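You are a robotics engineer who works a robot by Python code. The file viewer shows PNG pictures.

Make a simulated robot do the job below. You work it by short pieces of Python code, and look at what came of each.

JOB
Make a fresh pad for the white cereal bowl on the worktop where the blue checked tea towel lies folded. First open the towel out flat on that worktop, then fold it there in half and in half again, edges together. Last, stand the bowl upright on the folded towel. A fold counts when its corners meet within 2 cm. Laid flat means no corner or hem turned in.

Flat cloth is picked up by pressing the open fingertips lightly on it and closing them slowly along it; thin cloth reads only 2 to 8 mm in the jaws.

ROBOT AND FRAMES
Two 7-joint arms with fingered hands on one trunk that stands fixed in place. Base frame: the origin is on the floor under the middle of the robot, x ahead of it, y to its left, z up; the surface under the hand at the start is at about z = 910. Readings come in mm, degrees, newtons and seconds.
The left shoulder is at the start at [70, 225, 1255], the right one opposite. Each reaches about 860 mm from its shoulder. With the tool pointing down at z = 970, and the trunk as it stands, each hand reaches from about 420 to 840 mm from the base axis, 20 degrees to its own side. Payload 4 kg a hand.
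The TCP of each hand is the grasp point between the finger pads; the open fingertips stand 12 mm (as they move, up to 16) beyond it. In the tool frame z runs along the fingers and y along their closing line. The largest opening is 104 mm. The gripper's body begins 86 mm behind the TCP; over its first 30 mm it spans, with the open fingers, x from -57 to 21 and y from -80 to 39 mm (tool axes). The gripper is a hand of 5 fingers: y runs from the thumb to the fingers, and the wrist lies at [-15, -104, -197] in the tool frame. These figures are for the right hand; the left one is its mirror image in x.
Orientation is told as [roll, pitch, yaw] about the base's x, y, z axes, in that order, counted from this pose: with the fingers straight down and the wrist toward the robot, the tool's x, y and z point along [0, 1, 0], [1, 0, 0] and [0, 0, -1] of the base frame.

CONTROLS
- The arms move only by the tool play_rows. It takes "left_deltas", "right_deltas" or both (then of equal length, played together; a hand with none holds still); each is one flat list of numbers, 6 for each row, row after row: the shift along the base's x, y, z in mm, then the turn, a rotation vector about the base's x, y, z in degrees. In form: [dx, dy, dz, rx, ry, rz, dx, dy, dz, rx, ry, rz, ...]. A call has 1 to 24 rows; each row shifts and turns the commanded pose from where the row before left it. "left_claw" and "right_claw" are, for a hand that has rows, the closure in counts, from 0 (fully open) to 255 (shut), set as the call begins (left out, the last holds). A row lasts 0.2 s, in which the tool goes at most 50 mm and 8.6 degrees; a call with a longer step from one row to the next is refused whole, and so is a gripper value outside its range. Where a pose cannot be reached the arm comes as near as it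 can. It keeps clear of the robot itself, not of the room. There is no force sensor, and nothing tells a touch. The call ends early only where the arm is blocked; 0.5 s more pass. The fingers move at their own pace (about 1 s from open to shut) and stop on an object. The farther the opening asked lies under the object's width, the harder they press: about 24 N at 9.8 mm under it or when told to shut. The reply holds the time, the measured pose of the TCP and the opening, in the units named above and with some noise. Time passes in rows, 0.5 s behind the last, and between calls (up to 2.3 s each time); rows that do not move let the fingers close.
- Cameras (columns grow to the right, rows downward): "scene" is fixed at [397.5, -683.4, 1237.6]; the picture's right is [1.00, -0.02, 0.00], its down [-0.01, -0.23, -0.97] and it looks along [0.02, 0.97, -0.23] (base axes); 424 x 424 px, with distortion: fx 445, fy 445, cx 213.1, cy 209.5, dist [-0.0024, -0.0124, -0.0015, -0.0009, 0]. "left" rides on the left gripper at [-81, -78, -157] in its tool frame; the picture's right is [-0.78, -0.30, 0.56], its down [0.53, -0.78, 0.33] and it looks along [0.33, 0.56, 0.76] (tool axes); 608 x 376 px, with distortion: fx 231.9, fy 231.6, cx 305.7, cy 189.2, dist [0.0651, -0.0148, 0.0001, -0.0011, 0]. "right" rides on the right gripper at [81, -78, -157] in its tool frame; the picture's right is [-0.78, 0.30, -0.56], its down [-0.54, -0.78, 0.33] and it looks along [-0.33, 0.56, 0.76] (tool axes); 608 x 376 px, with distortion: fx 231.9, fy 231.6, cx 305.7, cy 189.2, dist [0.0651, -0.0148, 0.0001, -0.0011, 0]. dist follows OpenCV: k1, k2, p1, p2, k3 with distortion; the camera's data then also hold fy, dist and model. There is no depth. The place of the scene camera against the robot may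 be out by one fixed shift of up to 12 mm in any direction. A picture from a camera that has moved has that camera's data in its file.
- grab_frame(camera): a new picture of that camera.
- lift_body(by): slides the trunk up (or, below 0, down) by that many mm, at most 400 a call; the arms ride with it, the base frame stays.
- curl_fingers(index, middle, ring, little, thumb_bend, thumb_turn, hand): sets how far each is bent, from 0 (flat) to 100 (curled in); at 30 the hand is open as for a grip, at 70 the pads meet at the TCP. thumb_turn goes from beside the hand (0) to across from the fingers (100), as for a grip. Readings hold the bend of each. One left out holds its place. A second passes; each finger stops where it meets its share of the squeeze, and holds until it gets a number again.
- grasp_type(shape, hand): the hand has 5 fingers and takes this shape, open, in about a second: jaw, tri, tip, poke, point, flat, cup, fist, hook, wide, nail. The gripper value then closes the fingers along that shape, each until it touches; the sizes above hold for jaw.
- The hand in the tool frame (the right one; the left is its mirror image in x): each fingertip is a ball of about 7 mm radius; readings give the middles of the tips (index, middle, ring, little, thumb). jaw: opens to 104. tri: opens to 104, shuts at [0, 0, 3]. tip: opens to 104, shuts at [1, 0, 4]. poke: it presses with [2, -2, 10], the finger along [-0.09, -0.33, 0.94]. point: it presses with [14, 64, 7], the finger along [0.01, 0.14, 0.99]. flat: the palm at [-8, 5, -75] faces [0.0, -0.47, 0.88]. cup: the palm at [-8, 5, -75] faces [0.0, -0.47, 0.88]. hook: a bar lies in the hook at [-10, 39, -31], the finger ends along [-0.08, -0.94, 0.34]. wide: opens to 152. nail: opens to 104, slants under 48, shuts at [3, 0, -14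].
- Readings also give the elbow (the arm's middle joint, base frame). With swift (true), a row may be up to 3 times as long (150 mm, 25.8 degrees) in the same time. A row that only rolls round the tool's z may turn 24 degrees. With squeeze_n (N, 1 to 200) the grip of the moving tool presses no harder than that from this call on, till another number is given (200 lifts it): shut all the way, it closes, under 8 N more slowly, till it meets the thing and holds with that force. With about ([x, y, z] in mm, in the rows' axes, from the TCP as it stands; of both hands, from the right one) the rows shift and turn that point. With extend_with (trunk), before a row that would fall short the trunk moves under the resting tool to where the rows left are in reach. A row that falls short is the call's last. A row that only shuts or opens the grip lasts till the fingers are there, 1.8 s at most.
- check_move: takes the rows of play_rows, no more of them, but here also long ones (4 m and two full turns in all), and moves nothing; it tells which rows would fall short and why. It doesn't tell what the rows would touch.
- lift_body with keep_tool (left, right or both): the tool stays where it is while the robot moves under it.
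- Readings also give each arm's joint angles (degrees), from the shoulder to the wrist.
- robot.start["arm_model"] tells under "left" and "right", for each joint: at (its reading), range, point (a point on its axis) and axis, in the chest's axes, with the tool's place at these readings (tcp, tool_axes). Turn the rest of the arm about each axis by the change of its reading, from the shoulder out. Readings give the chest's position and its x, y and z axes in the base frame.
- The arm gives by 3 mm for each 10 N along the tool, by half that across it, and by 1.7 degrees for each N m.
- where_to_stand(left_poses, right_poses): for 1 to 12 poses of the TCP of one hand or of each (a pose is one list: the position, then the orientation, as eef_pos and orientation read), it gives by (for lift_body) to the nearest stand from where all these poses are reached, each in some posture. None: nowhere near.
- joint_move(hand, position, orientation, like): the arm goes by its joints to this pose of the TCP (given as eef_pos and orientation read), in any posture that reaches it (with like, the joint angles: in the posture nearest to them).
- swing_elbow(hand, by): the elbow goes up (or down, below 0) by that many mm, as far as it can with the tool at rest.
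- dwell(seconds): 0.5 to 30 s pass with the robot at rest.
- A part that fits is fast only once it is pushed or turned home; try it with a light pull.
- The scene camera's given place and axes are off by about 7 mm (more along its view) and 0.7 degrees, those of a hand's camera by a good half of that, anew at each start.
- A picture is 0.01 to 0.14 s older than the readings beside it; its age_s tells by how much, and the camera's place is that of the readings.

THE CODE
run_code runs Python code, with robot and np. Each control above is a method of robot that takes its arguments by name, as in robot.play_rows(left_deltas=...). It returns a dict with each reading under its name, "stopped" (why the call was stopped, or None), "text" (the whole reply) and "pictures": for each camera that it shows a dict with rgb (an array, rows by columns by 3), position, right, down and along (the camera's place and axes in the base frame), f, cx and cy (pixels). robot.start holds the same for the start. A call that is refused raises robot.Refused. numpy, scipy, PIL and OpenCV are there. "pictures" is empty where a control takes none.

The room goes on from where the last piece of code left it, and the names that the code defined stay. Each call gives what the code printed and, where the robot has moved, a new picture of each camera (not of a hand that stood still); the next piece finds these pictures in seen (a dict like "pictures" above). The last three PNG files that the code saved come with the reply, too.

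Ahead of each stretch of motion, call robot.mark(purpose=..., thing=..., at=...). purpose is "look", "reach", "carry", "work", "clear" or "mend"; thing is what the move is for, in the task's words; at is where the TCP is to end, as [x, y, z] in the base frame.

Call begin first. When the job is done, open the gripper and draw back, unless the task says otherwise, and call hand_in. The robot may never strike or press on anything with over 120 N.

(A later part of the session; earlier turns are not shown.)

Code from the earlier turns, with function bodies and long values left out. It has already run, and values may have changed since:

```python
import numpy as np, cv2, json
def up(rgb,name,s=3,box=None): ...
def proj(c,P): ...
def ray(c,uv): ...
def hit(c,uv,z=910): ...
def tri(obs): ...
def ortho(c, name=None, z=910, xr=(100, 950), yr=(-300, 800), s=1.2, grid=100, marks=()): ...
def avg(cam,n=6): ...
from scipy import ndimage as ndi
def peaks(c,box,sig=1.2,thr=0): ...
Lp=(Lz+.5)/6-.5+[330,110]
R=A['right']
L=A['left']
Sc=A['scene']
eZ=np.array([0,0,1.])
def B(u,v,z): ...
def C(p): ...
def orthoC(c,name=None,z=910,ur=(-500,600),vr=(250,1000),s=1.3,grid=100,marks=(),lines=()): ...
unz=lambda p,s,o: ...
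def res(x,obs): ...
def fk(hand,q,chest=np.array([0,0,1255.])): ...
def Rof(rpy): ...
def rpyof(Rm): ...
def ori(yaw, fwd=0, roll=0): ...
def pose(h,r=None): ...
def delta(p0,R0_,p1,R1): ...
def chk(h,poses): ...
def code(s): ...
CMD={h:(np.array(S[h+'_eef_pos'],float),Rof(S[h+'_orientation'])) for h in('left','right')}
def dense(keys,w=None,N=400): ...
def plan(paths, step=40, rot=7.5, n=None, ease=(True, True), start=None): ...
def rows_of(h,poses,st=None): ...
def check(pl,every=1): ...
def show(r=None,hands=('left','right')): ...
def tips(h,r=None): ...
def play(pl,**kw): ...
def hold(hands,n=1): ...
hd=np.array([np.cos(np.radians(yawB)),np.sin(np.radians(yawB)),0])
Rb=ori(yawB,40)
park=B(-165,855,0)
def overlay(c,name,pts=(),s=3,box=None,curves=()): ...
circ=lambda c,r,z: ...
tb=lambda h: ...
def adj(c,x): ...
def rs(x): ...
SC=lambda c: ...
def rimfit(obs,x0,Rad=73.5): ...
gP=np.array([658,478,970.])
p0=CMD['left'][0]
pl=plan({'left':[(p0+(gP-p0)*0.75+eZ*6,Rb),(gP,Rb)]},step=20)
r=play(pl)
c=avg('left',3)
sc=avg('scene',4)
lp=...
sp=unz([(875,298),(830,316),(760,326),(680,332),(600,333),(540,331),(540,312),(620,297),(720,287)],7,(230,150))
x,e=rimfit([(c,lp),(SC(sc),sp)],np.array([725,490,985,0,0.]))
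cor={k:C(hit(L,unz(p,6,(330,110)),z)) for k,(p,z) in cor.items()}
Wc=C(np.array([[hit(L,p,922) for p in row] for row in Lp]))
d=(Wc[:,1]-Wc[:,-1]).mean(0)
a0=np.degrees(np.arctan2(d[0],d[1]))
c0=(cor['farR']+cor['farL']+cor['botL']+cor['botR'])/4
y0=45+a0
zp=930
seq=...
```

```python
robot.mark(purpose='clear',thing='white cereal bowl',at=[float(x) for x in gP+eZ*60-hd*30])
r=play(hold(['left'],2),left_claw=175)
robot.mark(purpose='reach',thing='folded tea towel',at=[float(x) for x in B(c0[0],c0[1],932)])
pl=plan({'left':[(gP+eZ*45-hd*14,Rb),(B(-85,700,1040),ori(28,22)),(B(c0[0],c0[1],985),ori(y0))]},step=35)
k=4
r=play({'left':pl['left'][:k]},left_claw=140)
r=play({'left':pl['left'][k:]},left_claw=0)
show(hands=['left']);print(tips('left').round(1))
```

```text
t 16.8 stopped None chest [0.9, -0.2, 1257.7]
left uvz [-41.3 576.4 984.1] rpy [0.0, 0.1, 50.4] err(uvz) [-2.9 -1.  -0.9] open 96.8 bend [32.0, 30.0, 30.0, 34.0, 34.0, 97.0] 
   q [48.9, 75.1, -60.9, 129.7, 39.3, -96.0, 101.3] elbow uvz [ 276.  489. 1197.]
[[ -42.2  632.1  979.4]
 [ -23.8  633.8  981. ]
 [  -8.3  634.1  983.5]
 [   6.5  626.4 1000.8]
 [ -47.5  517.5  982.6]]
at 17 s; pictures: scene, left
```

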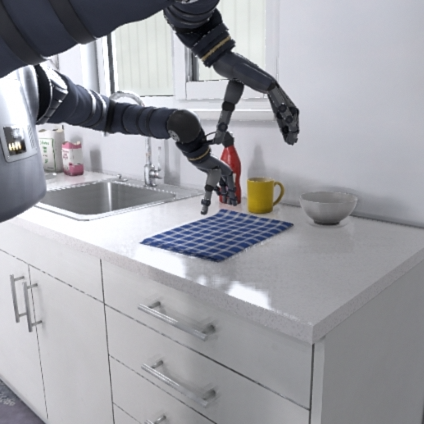

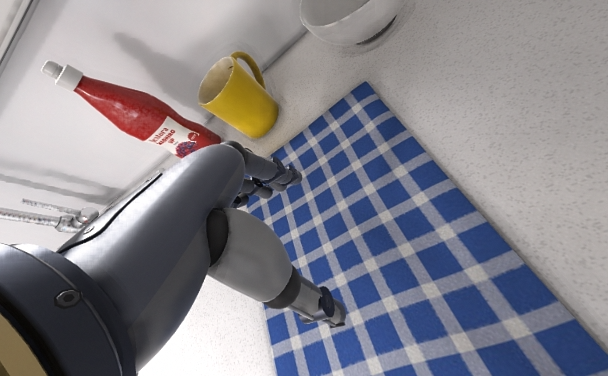

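```python
L2=avg('left',3)
def cross_detect(c,z,ur,vr,s=2):
    im=orthoC(c,None,z,ur,vr,s,grid=0).astype(float)
    g=im[...,0]; b=ndi.gaussian_filter(g,2.2*s)-ndi.gaussian_filter(g,7*s)
    m=(b==ndi.maximum_filter(b,int(20*s)))&(b>14)
    yy,xx=np.nonzero(m);return np.c_[ur[1]-(xx+.5)/s,vr[1]-(yy+.5)/s,np.full(len(xx),z)]
D1=cross_detect(L,922,(-165,70),(425,740));D2=cross_detect(L2,922,(-165,70),(425,740));D3=cross_detect(R,922,(-165,70),(425,740))
out=[]
for p in D1:
    j=np.argmin(np.linalg.norm(D2-p,axis=1))
    if np.linalg.norm(D2[j]-p)<9:
        q,e=tri([(L,proj(L,B(*p))),(L2,proj(L2,B(*D2[j])))]);out.append(np.r_[C(q),e[0],D2[j][:2]-p[:2]])
print(np.round(out,1))
orthoC(L2,'lo.png',z=922,ur=(-300,200),vr=(380,900),s=2,marks=D1)
```

```text
110e+01  7.264e+02  9.278e+02  9.000e-01  5.500e+00  1.000e+00]
 [-1.150e+02  7.245e+02  9.192e+02  8.000e-01 -5.000e-01 -3.000e+00]
 [-8.080e+01  7.207e+02  9.206e+02  9.000e-01  0.000e+00 -2.500e+00]
 [-6.460e+01  7.185e+02  9.205e+02  1.100e+00  0.000e+00 -3.000e+00]
 [-4.700e+01  7.169e+02  9.207e+02  1.100e+00  0.000e+00 -3.000e+00]
 [-1.280e+01  7.149e+02  9.239e+02  0.000e+00  1.500e+00  1.000e+00]
 [-2.910e+01  7.138e+02  9.225e+02  8.000e-01  1.000e+00 -1.500e+00]
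 [ 2.700e+00  7.138e+02  9.230e+02  4.000e-01  5.000e-01  1.500e+00]
 [ 5.250e+01  7.170e+02  9.151e+02  1.900e+00 -7.500e+00  1.000e+00]
 [-1.163e+02  7.058e+02  9.203e+02  4.000e-01 -5.000e-01 -1.500e+00]
 [-1.472e+02  7.056e+02  9.203e+02  1.100e+00 -2.500e+00  1.500e+00]
 [-8.310e+01  7.042e+02  9.188e+02  1.000e-01 -2.000e+00 -1.500e+00]
 [-4.900e+01  7.003e+02  9.201e+02  1.000e-01 -1.500e+00 -5.000e-01]
 [-1.490e+01  6.978e+02  9.183e+02  7.000e-01 -2.500e+00 -3.000e+00]
 [-1.182e+02  6.900e+02  9.186e+02  3.000e-01 -1.500e+00 -2.000e+00]
 [-1.015e+02  6.883e+02  9.184e+02  6.000e-01 -1.500e+00 -2.500e+00]
 [-8.410e+01  6.869e+02  9.178e+02  7.000e-01 -2.000e+00 -3.000e+00]
 [-6.740e+01  6.854e+02  9.186e+02  3.000e-01 -2.000e+00 -2.000e+00]
 [-5.050e+01  6.841e+02  9.182e+02  3.000e-01 -2.500e+00 -2.000e+00]
 [-3.350e+01  6.829e+02  9.180e+02  0.000e+00 -3.000e+00 -1.500e+00]
 [-1.810e+01  6.824e+02  9.156e+02  1.000e-01 -5.000e+00 -2.500e+00]
 [ 2.500e+00  6.758e+02  9.238e+02  1.700e+00  2.500e+00 -3.000e+00]
 [ 3.340e+01  6.792e+02  9.170e+02  1.000e-01 -4.500e+00 -2.000e+00]
 [ 5.140e+01  6.758e+02  9.212e+02  8.000e-01 -5.000e-01 -2.000e+00]
 [ 6.980e+01  6.746e+02  9.220e+02  2.000e-01  0.000e+00 -5.000e-01]
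 [-1.188e+02  6.728e+02  9.181e+02  6.000e-01 -1.500e+00 -2.500e+00]
 [-1.527e+02  6.747e+02  9.134e+02  0.000e+00 -4.000e+00 -3.000e+00]
 [-8.560e+01  6.695e+02  9.186e+02  2.000e-01 -2.000e+00 -1.500e+00]
 [-5.170e+01  6.666e+02  9.187e+02  4.000e-01 -2.000e+00 -2.000e+00]
 [ 1.570e+01  6.619e+02  9.199e+02  3.000e-01 -2.000e+00  0.000e+00]
 [-1.192e+02  6.539e+02  9.198e+02  2.000e-01 -1.000e+00 -1.000e+00]
 [-1.041e+02  6.549e+02  9.159e+02  1.000e-01 -3.500e+00 -2.000e+00]
 [-8.680e+01  6.519e+02  9.189e+02  5.000e-01 -1.500e+00 -2.000e+00]
 [-6.940e+01  6.511e+02  9.185e+02  5.000e-01 -2.000e+00 -2.000e+00]
 [-5.270e+01  6.499e+02  9.187e+02  5.000e-01 -2.000e+00 -2.000e+00]
 [-3.580e+01  6.481e+02  9.183e+02  5.000e-01 -2.500e+00 -2.000e+00]
 [-1.940e+01  6.462e+02  9.191e+02  6.000e-01 -2.000e+00 -2.000e+00]
 [-2.000e+00  6.454e+02  9.198e+02  7.000e-01 -1.500e+00 -2.000e+00]
 [ 1.480e+01  6.442e+02  9.195e+02  4.000e-01 -2.000e+00 -1.500e+00]
 [ 3.150e+01  6.437e+02  9.197e+02  4.000e-01 -2.000e+00 -1.500e+00]
 [ 4.760e+01  6.424e+02  9.197e+02  7.000e-01 -2.000e+00 -2.000e+00]
 [-1.569e+02  6.435e+02  9.108e+02  5.000e-01 -4.500e+00 -4.000e+00]
 [-1.218e+02  6.378e+02  9.172e+02  6.000e-01 -2.000e+00 -2.500e+00]
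 [-8.770e+01  6.355e+02  9.182e+02  5.000e-01 -2.000e+00 -2.000e+00]
 [-5.370e+01  6.324e+02  9.189e+02  4.000e-01 -2.000e+00 -1.500e+00]
 [-1.990e+01  6.290e+02  9.191e+02  6.000e-01 -2.000e+00 -2.000e+00]
 [ 1.380e+01  6.268e+02  9.196e+02  2.000e-01 -2.000e+00 -1.000e+00]
 [-1.229e+02  6.202e+02  9.179e+02  8.000e-01 -1.500e+00 -2.500e+00]
 [-8.870e+01  6.188e+02  9.181e+02  6.000e-01 -2.000e+00 -2.000e+00]
 [-7.240e+01  6.175e+02  9.182e+02  8.000e-01 -2.000e+00 -2.500e+00]
 [-5.480e+01  6.157e+02  9.188e+02  4.000e-01 -2.000e+00 -1.500e+00]
 [-3.810e+01  6.137e+02  9.190e+02  4.000e-01 -2.000e+00 -1.500e+00]
 [-2.120e+01  6.118e+02  9.198e+02  5.000e-01 -1.500e+00 -1.500e+00]
 [ 1.370e+01  6.104e+02  9.191e+02  2.000e-01 -2.500e+00 -1.000e+00]
 [ 2.960e+01  6.094e+02  9.209e+02  2.000e-01 -1.000e+00 -5.000e-01]
 [-1.248e+02  6.034e+02  9.174e+02  6.000e-01 -2.000e+00 -2.000e+00]
 [-1.611e+02  6.050e+02  9.103e+02  7.000e-01 -4.500e+00 -3.500e+00]
 [-9.020e+01  6.018e+02  9.184e+02  4.000e-01 -2.000e+00 -1.500e+00]
 [-5.580e+01  5.996e+02  9.188e+02  5.000e-01 -2.000e+00 -1.500e+00]
 [-2.240e+01  5.959e+02  9.192e+02  5.000e-01 -2.000e+00 -1.500e+00]
 [ 1.180e+01  5.928e+02  9.196e+02  6.000e-01 -2.000e+00 -1.500e+00]
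 [-1.253e+02  5.868e+02  9.177e+02  5.000e-01 -2.000e+00 -1.500e+00]
 [-1.091e+02  5.852e+02  9.186e+02  8.000e-01 -1.500e+00 -2.000e+00]
 [-9.220e+01  5.846e+02  9.183e+02  5.000e-01 -2.000e+00 -1.500e+00]
 [-7.450e+01  5.835e+02  9.186e+02  5.000e-01 -2.000e+00 -1.500e+00]
 [-5.750e+01  5.815e+02  9.194e+02  8.000e-01 -1.500e+00 -2.000e+00]
 [-4.060e+01  5.810e+02  9.176e+02  7.000e-01 -3.000e+00 -2.000e+00]
 [-2.370e+01  5.789e+02  9.186e+02  5.000e-01 -2.500e+00 -1.500e+00]
 [-6.500e+00  5.773e+02  9.188e+02  6.000e-01 -2.500e+00 -1.500e+00]
 [ 1.100e+01  5.758e+02  9.201e+02  9.000e-01 -1.500e+00 -2.000e+00]
 [-1.284e+02  5.698e+02  9.186e+02  6.000e-01 -1.500e+00 -1.500e+00]
 [-9.410e+01  5.678e+02  9.174e+02  8.000e-01 -2.500e+00 -2.000e+00]
 [-5.960e+01  5.648e+02  9.182e+02  6.000e-01 -2.500e+00 -1.500e+00]
 [-2.550e+01  5.621e+02  9.193e+02  6.000e-01 -2.000e+00 -1.500e+00]
 [ 8.300e+00  5.596e+02  9.179e+02  3.000e-01 -3.500e+00 -1.000e+00]
 [ 4.270e+01  5.590e+02  9.195e+02  8.000e-01 -2.500e+00  1.500e+00]
 [-1.304e+02  5.524e+02  9.185e+02  9.000e-01 -1.500e+00 -2.000e+00]
 [-1.130e+02  5.512e+02  9.181e+02  6.000e-01 -2.000e+00 -1.500e+00]
 [-9.610e+01  5.503e+02  9.176e+02  6.000e-01 -2.500e+00 -1.500e+00]
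 [-7.890e+01  5.492e+02  9.179e+02  6.000e-01 -2.500e+00 -1.500e+00]
 [-6.160e+01  5.484e+02  9.181e+02  9.000e-01 -2.500e+00 -2.000e+00]
 [-2.700e+01  5.449e+02  9.193e+02  7.000e-01 -2.000e+00 -1.500e+00]
 [ 4.040e+01  5.372e+02  9.226e+02  2.500e+00  5.000e-01 -5.000e+00]
 [-1.648e+02  5.365e+02  9.219e+02  3.000e-01  0.000e+00 -5.000e-01]
 [-1.318e+02  5.349e+02  9.189e+02  7.000e-01 -1.500e+00 -1.500e+00]
 [-9.820e+01  5.335e+02  9.177e+02  7.000e-01 -2.500e+00 -1.500e+00]
 [-6.370e+01  5.314e+02  9.183e+02  2.000e-01 -2.500e+00 -5.000e-01]
 [-2.980e+01  5.278e+02  9.187e+02  8.000e-01 -2.500e+00 -1.500e+00]
 [-1.323e+02  5.189e+02  9.192e+02  1.000e+00 -1.500e+00 -2.000e+00]
 [-1.156e+02  5.169e+02  9.194e+02  5.000e-01 -1.500e+00 -1.000e+00]
 [-9.930e+01  5.164e+02  9.187e+02  5.000e-01 -2.000e+00 -1.000e+00]
 [-8.220e+01  5.156e+02  9.197e+02  8.000e-01 -1.500e+00 -1.500e+00]
 [-6.540e+01  5.147e+02  9.191e+02  8.000e-01 -2.000e+00 -1.500e+00]
 [-4.800e+01  5.132e+02  9.186e+02  8.000e-01 -2.500e+00 -1.500e+00]
 [-3.160e+01  5.119e+02  9.195e+02  6.000e-01 -2.000e+00 -1.000e+00]
 [ 2.000e+00  5.086e+02  9.191e+02  3.000e-01 -2.500e+00 -5.000e-01]
 [ 2.070e+01  5.068e+02  9.193e+02  6.000e-01 -2.500e+00 -1.000e+00]
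 [ 3.630e+01  5.063e+02  9.194e+02  6.000e-01 -2.500e+00 -1.000e+00]
 [-1.649e+02  5.055e+02  9.216e+02  1.700e+00  0.000e+00  3.500e+00]
 [-1.342e+02  5.018e+02  9.186e+02  1.100e+00 -2.000e+00 -2.000e+00]
 [-1.012e+02  5.000e+02  9.181e+02  9.000e-01 -2.500e+00 -1.500e+00]
 [-6.690e+01  4.970e+02  9.193e+02  9.000e-01 -2.000e+00 -1.500e+00]
 [-3.330e+01  4.950e+02  9.189e+02  9.000e-01 -2.500e+00 -1.500e+00]
 [ 3.410e+01  4.869e+02  9.200e+02  2.900e+00 -2.500e+00 -5.500e+00]
 [-1.570e+02  4.865e+02  9.106e+02  8.000e-01 -5.500e+00 -5.000e-01]
 [-1.362e+02  4.851e+02  9.186e+02  7.000e-01 -2.000e+00 -1.000e+00]
 [-1.200e+02  4.831e+02  9.189e+02  7.000e-01 -2.000e+00 -1.000e+00]
 [-1.022e+02  4.818e+02  9.184e+02  1.000e+00 -2.500e+00 -1.500e+00]
 [-8.580e+01  4.809e+02  9.201e+02  9.000e-01 -1.500e+00 -1.500e+00]
 [-6.840e+01  4.796e+02  9.199e+02  1.700e+00 -2.000e+00 -3.000e+00]
 [-3.520e+01  4.774e+02  9.199e+02  1.400e+00 -2.000e+00 -2.500e+00]
 [-1.780e+01  4.771e+02  9.202e+02  1.000e-01 -1.500e+00  0.000e+00]
 [-1.100e+00  4.768e+02  9.198e+02  1.600e+00 -1.500e+00  3.500e+00]
 [-1.380e+02  4.667e+02  9.207e+02  2.700e+00 -2.500e+00 -5.000e+00]
 [-1.043e+02  4.663e+02  9.176e+02  2.000e-01 -2.500e+00  1.000e+00]
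 [-1.603e+02  4.563e+02  9.154e+02  2.100e+00 -1.500e+00  5.000e+00]]
at 19 s; pictures: lo.png
```

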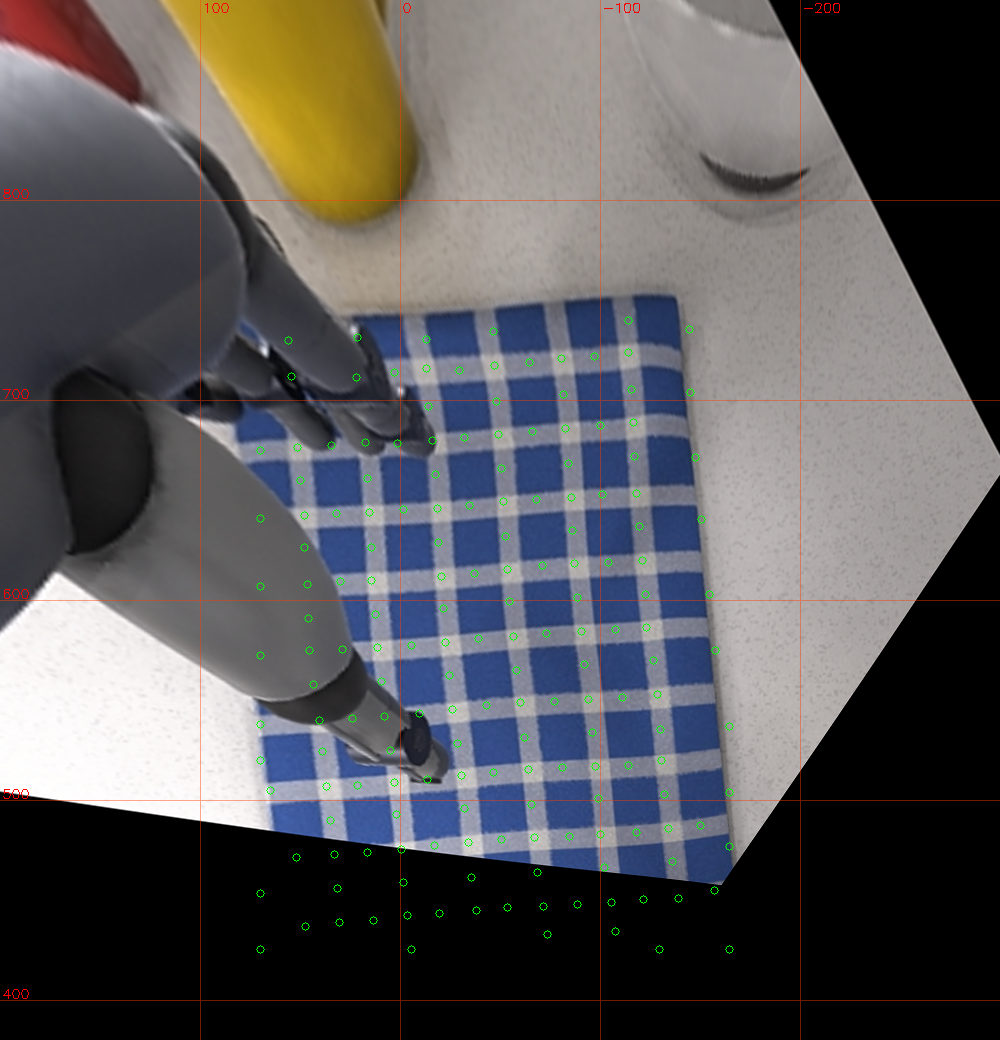

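```python
np.set_printoptions(suppress=True,precision=2,linewidth=150)
pl=plan({'left':[(B(c0[0],c0[1],927),ori(y0,1))]},step=16)
r=play(pl);show(hands=['left']);print(tips('left').round(1),r['left_fingertips'])
```

```text
t 22.6 stopped None chest [0.7, -0.1, 1257.7]
left uvz [-40.1 574.7 926.3] rpy [0.1, -0.6, 50.3] err(uvz) [-1.7 -2.8 -0.7] open 96.8 bend [31.0, 30.0, 30.0, 30.0, 34.0, 97.0] 
   q [42.5, 73.0, -64.7, 126.2, 30.7, -90.4, 105.0] elbow uvz [ 271.  488. 1179.]
[[-41.2 630.9 924.7]
 [-22.7 632.1 923.9]
 [ -7.2 632.4 926.5]
 [  8.2 627.8 945.9]
 [-46.2 515.7 924.1]] [[-6.3, 55.9, 2.2], [12.0, 58.8, 3.0], [27.4, 60.5, 0.5], [43.2, 57.6, -18.9], [-0.6, -59.3, 1.6]]
at 23 s; pictures: scene, left
```

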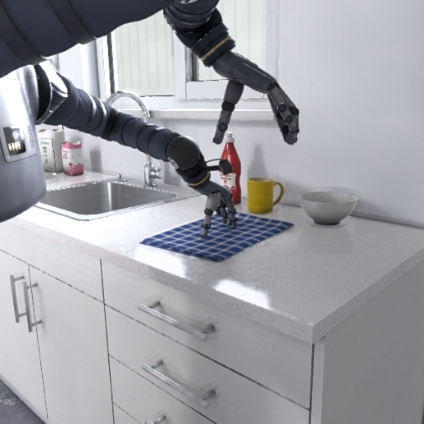

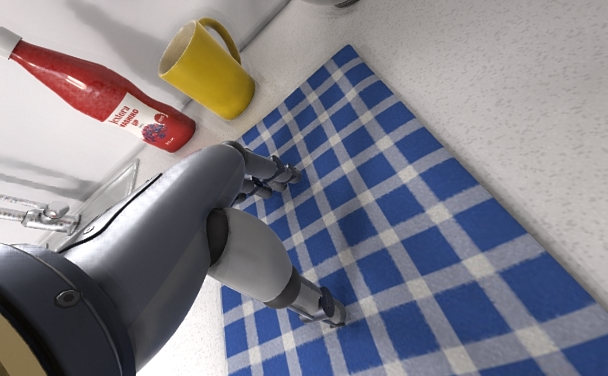

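```python
La=seen['left']
robot.mark(purpose='work',thing='folded tea towel, turn it lengthwise on the worktop',at=[float(x) for x in B(158,668,925)])
zp=925
pl=plan({'left':[(B(c0[0]+2,c0[1],zp),ori(y0-0.5,1)),(B(c0[0]+30,c0[1],zp),ori(y0-10,1))]},step=9,rot=3)
r=play(pl);show(hands=['left']);print(tips('left').round(1),r['left_fingertips'])
def look(hands=('left',),n=2):
    o={h:avg(h,n) for h in hands};o['scene']=SC(avg('scene',3));return o
V=look()
up(V['scene']['rgb'],'s.png',7,(110,170,330,280));up(V['left']['rgb'],'l.png',2.4)
```

```text
t 24.3 stopped None chest [0.8, -0.2, 1257.7]
left uvz [-10.5 576.3 924.7] rpy [0.0, -1.0, 40.7] err(uvz) [-2.1 -1.1 -0.3] open 96.8 bend [31.0, 30.0, 30.0, 30.0, 34.0, 97.0] 
   q [38.9, 82.8, -66.1, 129.4, 28.5, -76.5, 99.9] elbow uvz [ 309.  470. 1217.]
[[-20.9 631.6 923.5]
 [ -2.9 635.9 922.7]
 [ 12.3 638.7 925.3]
 [ 28.3 636.6 944.6]
 [ -6.  517.4 922.9]] [[-6.3, 55.9, 2.2], [12.0, 58.8, 3.0], [27.4, 60.5, 0.5], [43.2, 57.6, -18.9], [0.0, -59.1, 0.8]]
at 25 s; pictures: scene, left, s.png, l.png
```

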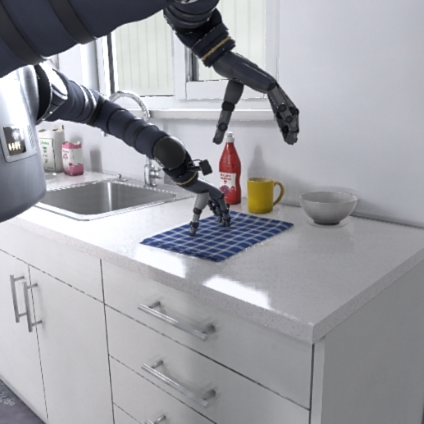

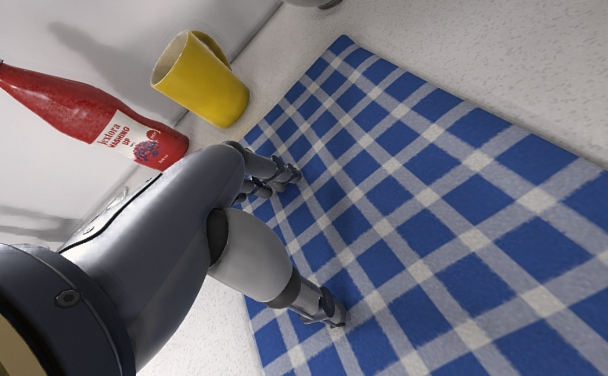

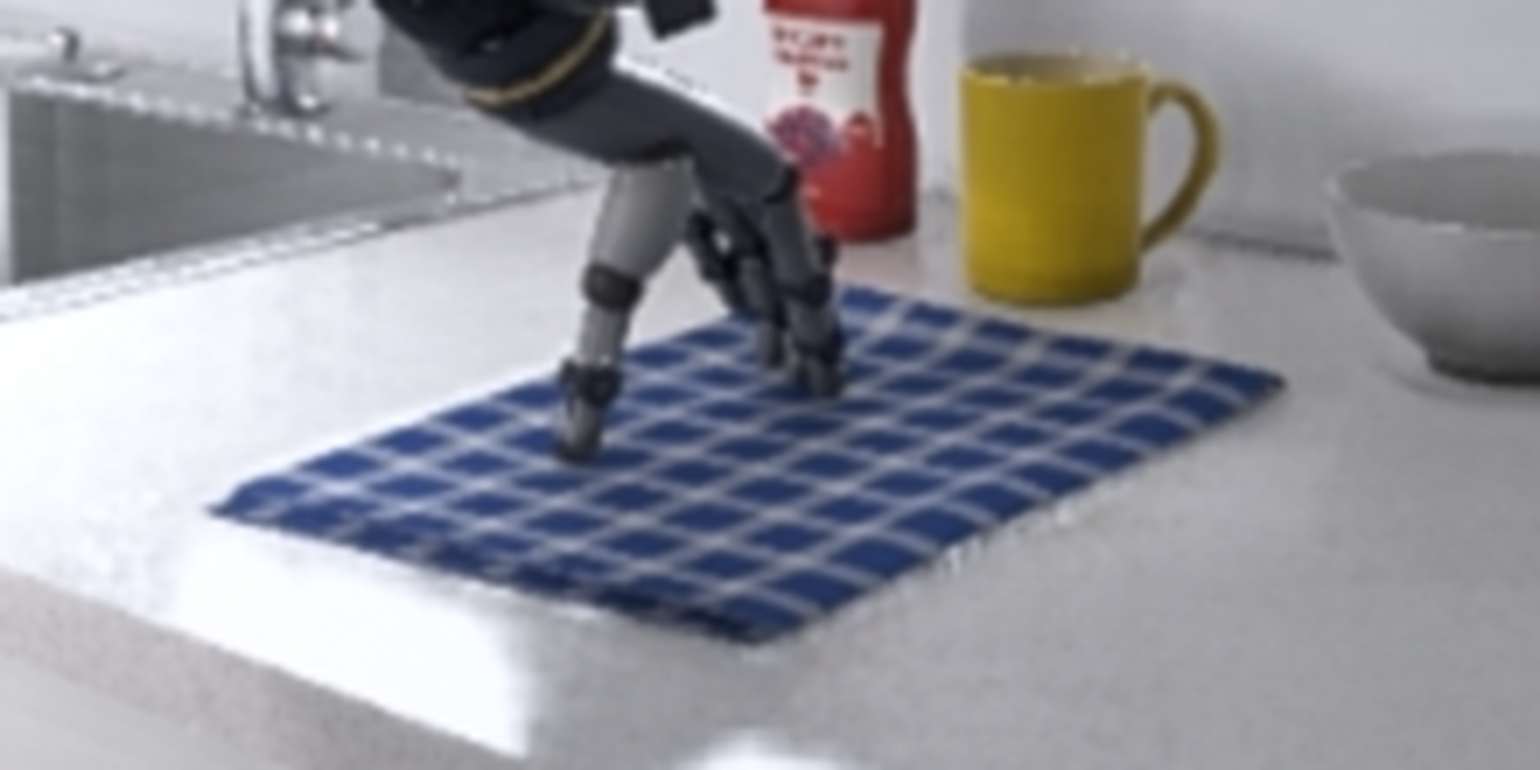

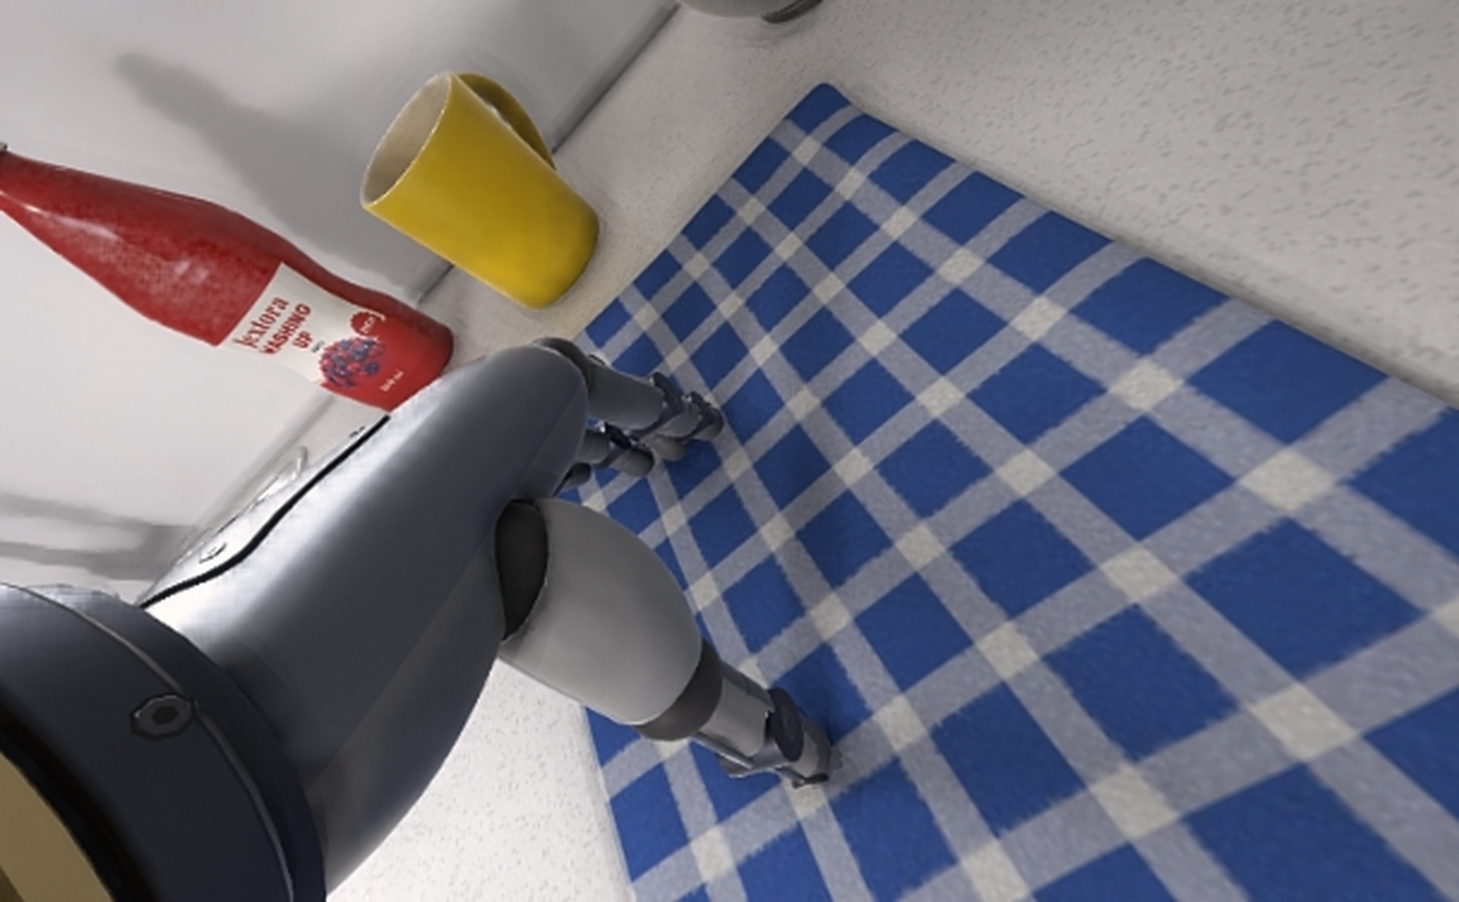

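```python
La=V['left']
pl=plan({'left':[(B(-30+22,c0[1],920),ori(y0-10,1))]},step=5,n=2)
r=play(pl);show(hands=['left']);print(tips('left').round(1),r['left_fingertips'])
V=look();up(V['left']['rgb'],'l.png',2.4)
```

```text
t 27.8 stopped None chest [0.4, -0.6, 1257.8]
left uvz [ -9.5 576.6 922.1] rpy [0.1, -1.2, 40.8] err(uvz) [-1.5 -0.9  2.1] open 96.7 bend [31.0, 30.0, 30.0, 30.0, 34.0, 97.0] 
   q [38.7, 82.6, -66.1, 129.1, 28.2, -76.4, 100.0] elbow uvz [ 308.  470. 1214.]
[[-19.9 631.9 921.1]
 [ -3.2 636.4 919.4]
 [ 13.4 638.9 922.9]
 [ 29.4 636.8 942.3]
 [ -5.1 516.2 920.2]] [[-6.3, 55.9, 2.2], [10.6, 59.1, 4.0], [27.4, 60.5, 0.5], [43.2, 57.6, -18.9], [-0.1, -60.6, 0.6]]
at 28 s; pictures: scene, l.png
```

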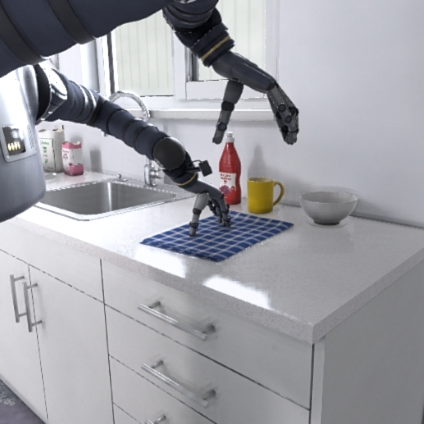

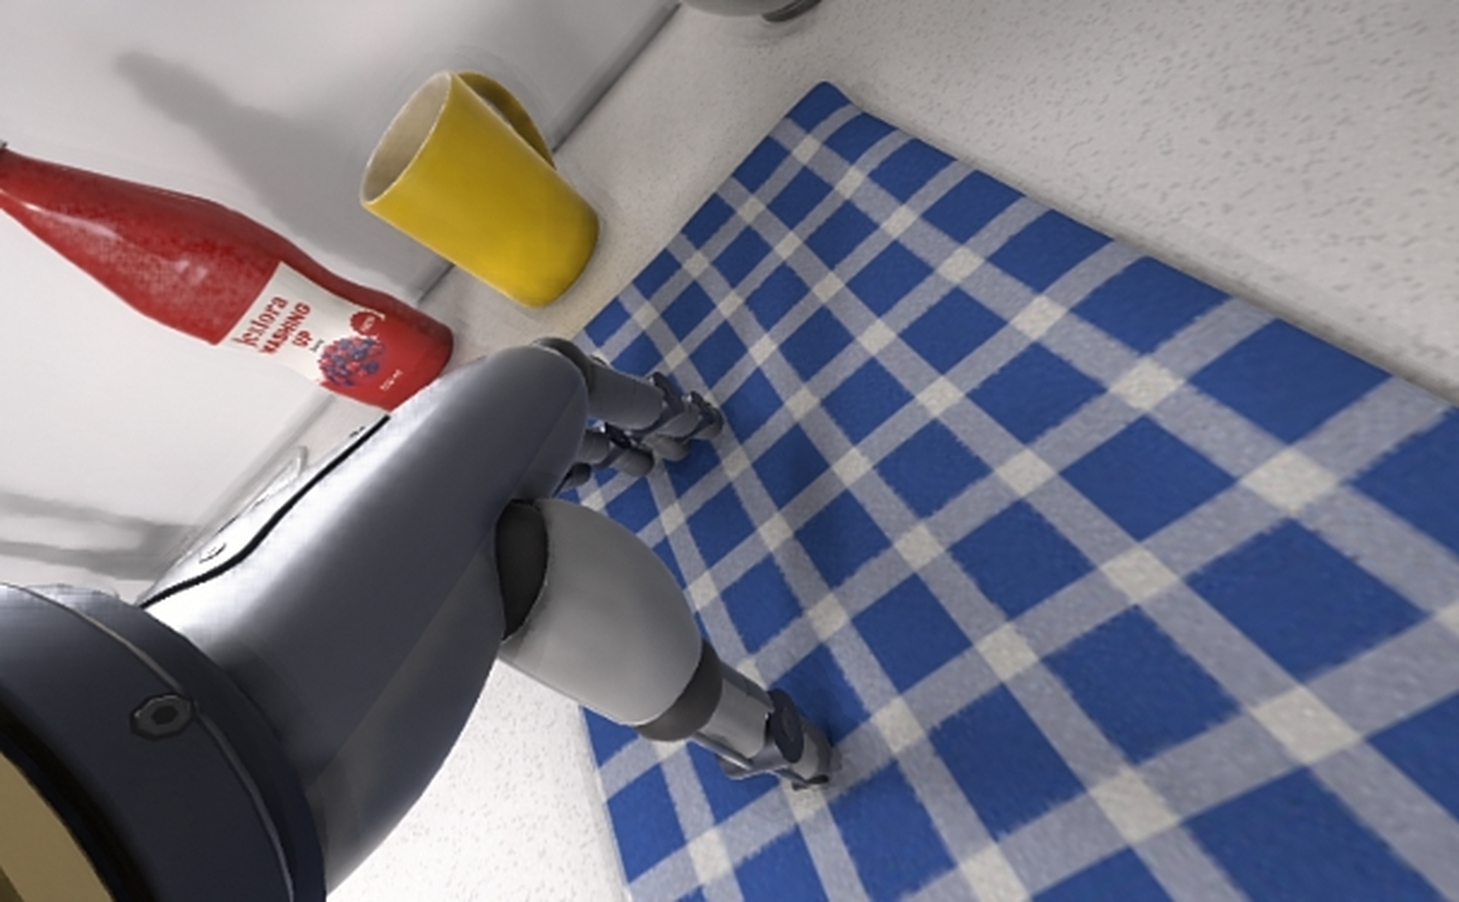

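```python
pl=plan({'left':[(B(20,c0[1],920),ori(y0-20,1))]},step=9,rot=3)
r=play(pl);show(hands=['left']);print(tips('left').round(1),r['left_fingertips'])
V=look();up(V['scene']['rgb'],'s.png',7,(110,170,330,280));up(V['left']['rgb'],'l.png',2.4)
```

```text
t 32.0 stopped None chest [-0.1, -0.4, 1256.1]
left uvz [ 16.6 577.1 922.2] rpy [-0.1, -1.1, 30.5] err(uvz) [-3.4 -0.4  2.2] open 93.4 bend [31.0, 30.0, 30.0, 30.0, 37.0, 97.0] 
   q [35.8, 92.0, -68.0, 130.2, 26.4, -60.5, 94.2] elbow uvz [ 339.  446. 1257.]
[[ -3.5 629.6 921.1]
 [ 12.1 637.  919.3]
 [ 28.  642.5 922.8]
 [ 44.1 643.3 942.1]
 [ 29.7 522.5 918.4]] [[-6.3, 55.9, 2.2], [10.6, 59.1, 4.0], [27.4, 60.5, 0.5], [43.2, 57.6, -18.9], [-1.0, -56.2, 2.7]]
at 33 s; pictures: scene, left, s.png, l.png
```

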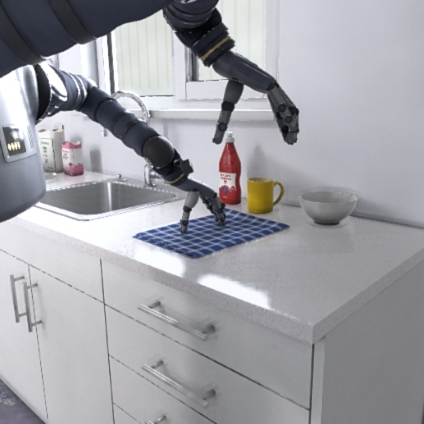

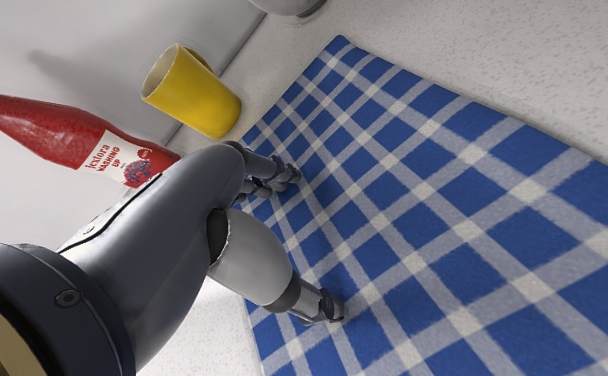

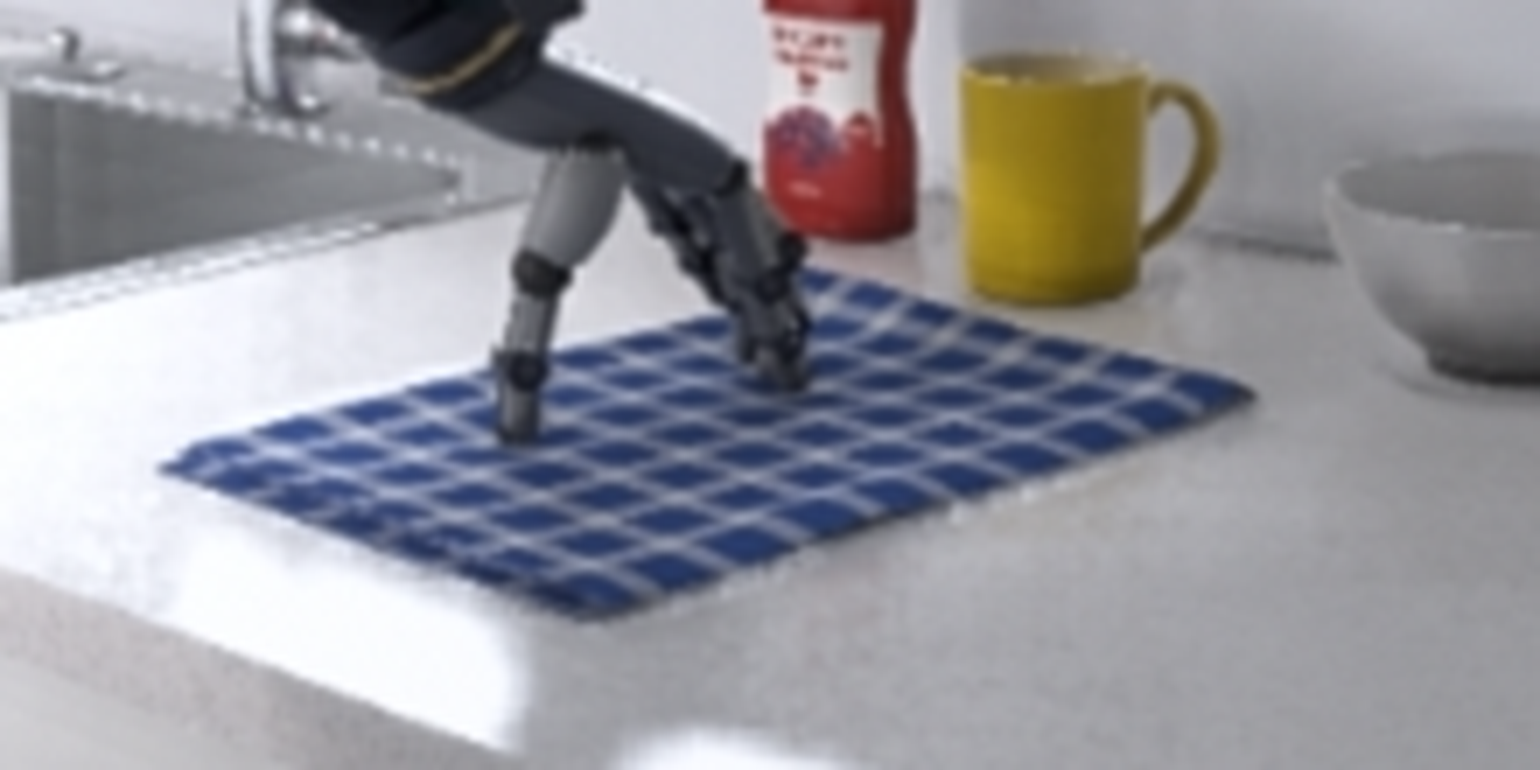

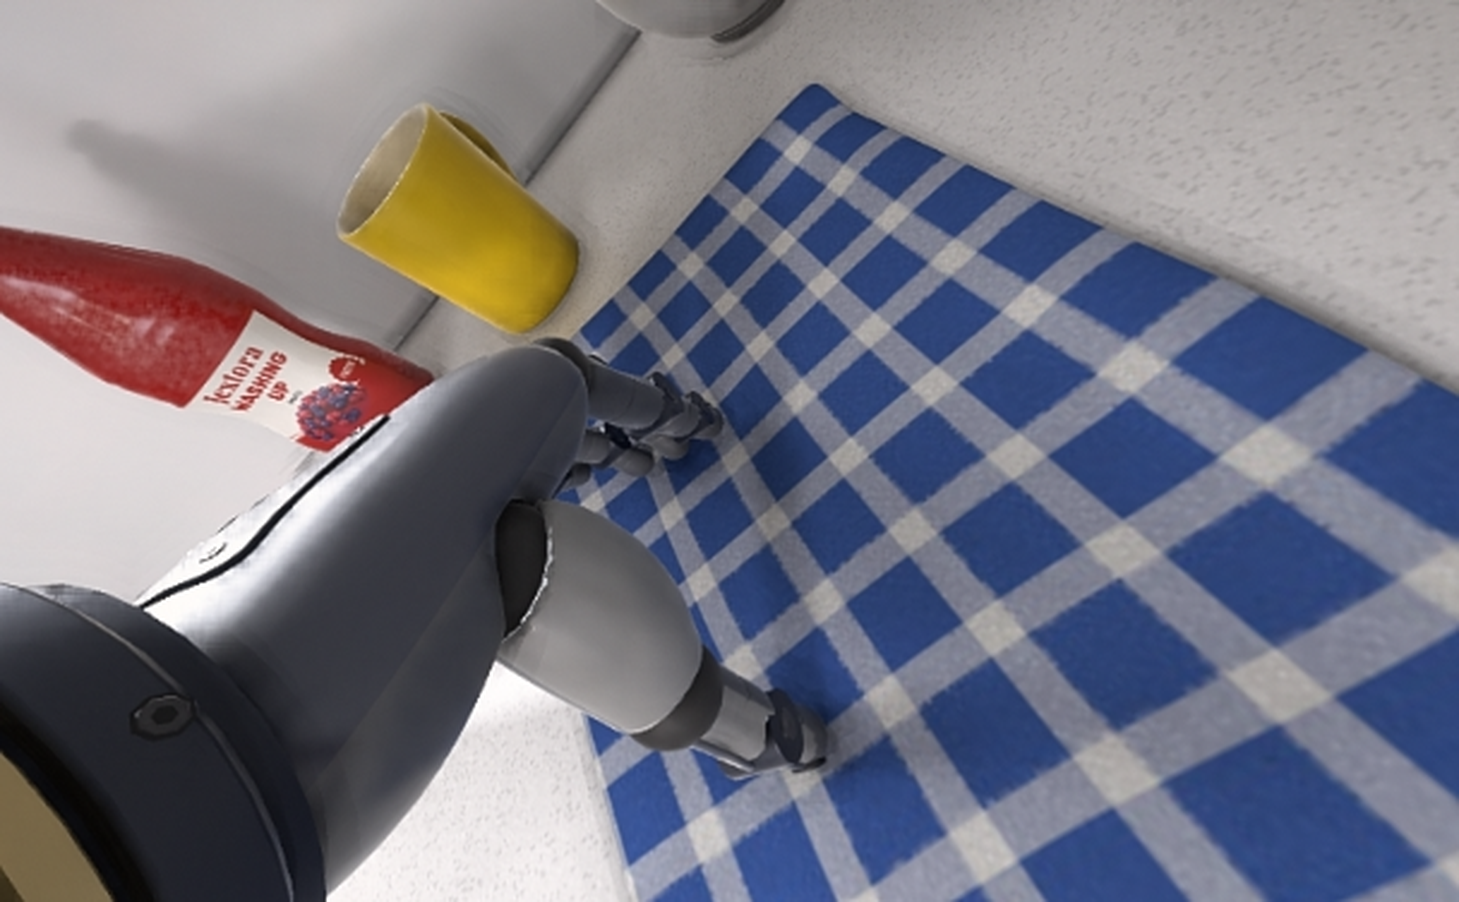

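```python
def hand_for(uc,vc,phi,z=920):
    a=np.radians(phi);du,dv=-30.4,0
    ou,ov=du*np.cos(a)-dv*np.sin(a),du*np.sin(a)+dv*np.cos(a)
    return (B(uc-ou,vc-ov,z),ori(40.3-phi,1))
pl=plan({'left':[hand_for(58,578,40),hand_for(112,595,65),hand_for(140,635,86),hand_for(152,660,95.3)]},step=20,rot=5.5)
print(len(pl['left']),check(pl))
```

```text
18 every row is in reach
left fingertips at the last pose, as now bent (base frame): [[411.0, 542.0, 917.0], [426.0, 550.0, 916.0], [440.0, 559.0, 919.0], [451.0, 571.0, 939.0], [351.0, 638.0, 916.0]]
at 35 s; pictures: scene
```

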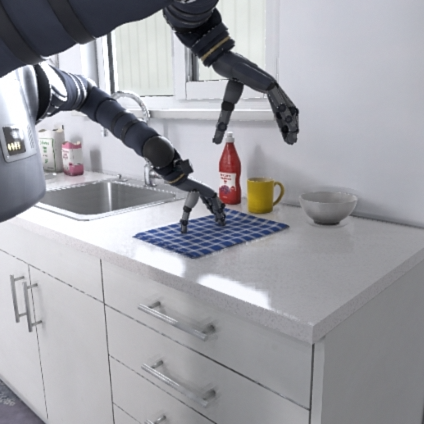

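```python
print('tap',C(hit(SC(Sc),(150,185),915)))
r=play(pl);show(hands=['left']);print(tips('left').round(1),r['left_fingertips'])
V=look();up(V['scene']['rgb'],'s.png',7,(80,160,300,270));orthoC(V['left'],'lo.png',z=919,ur=(-150,450),vr=(450,950),s=2,grid=50);orthoC(V['scene'],'so.png',z=919,ur=(-150,450),vr=(450,950),s=2,grid=50)
```

```text
tap [663.07 928.74 915.  ]
t 40.7 stopped None chest [-1.5, -0.3, 1254.5]
left uvz [148.  689.8 922.5] rpy [0.2, -1.0, -54.6] err(uvz) [-1.2 -0.5  2.5] open 94.9 bend [31.0, 30.0, 30.0, 30.0, 37.0, 97.0] 
   q [-41.1, 110.2, -18.2, 69.1, 6.2, 57.6, 57.8] elbow uvz [ 267.  491. 1321.]
[[ 93.9 674.3 921.3]
 [ 87.4 690.6 919.2]
 [ 83.8 706.7 923.2]
 [ 84.3 722.8 942.6]
 [202.8 698.5 919.6]] [[-6.3, 55.9, 2.2], [10.9, 59.5, 4.4], [27.4, 60.5, 0.5], [43.2, 57.6, -18.9], [-0.5, -55.5, 1.9]]
at 41 s; pictures: scene, left, s.png, lo.png, so.png
```

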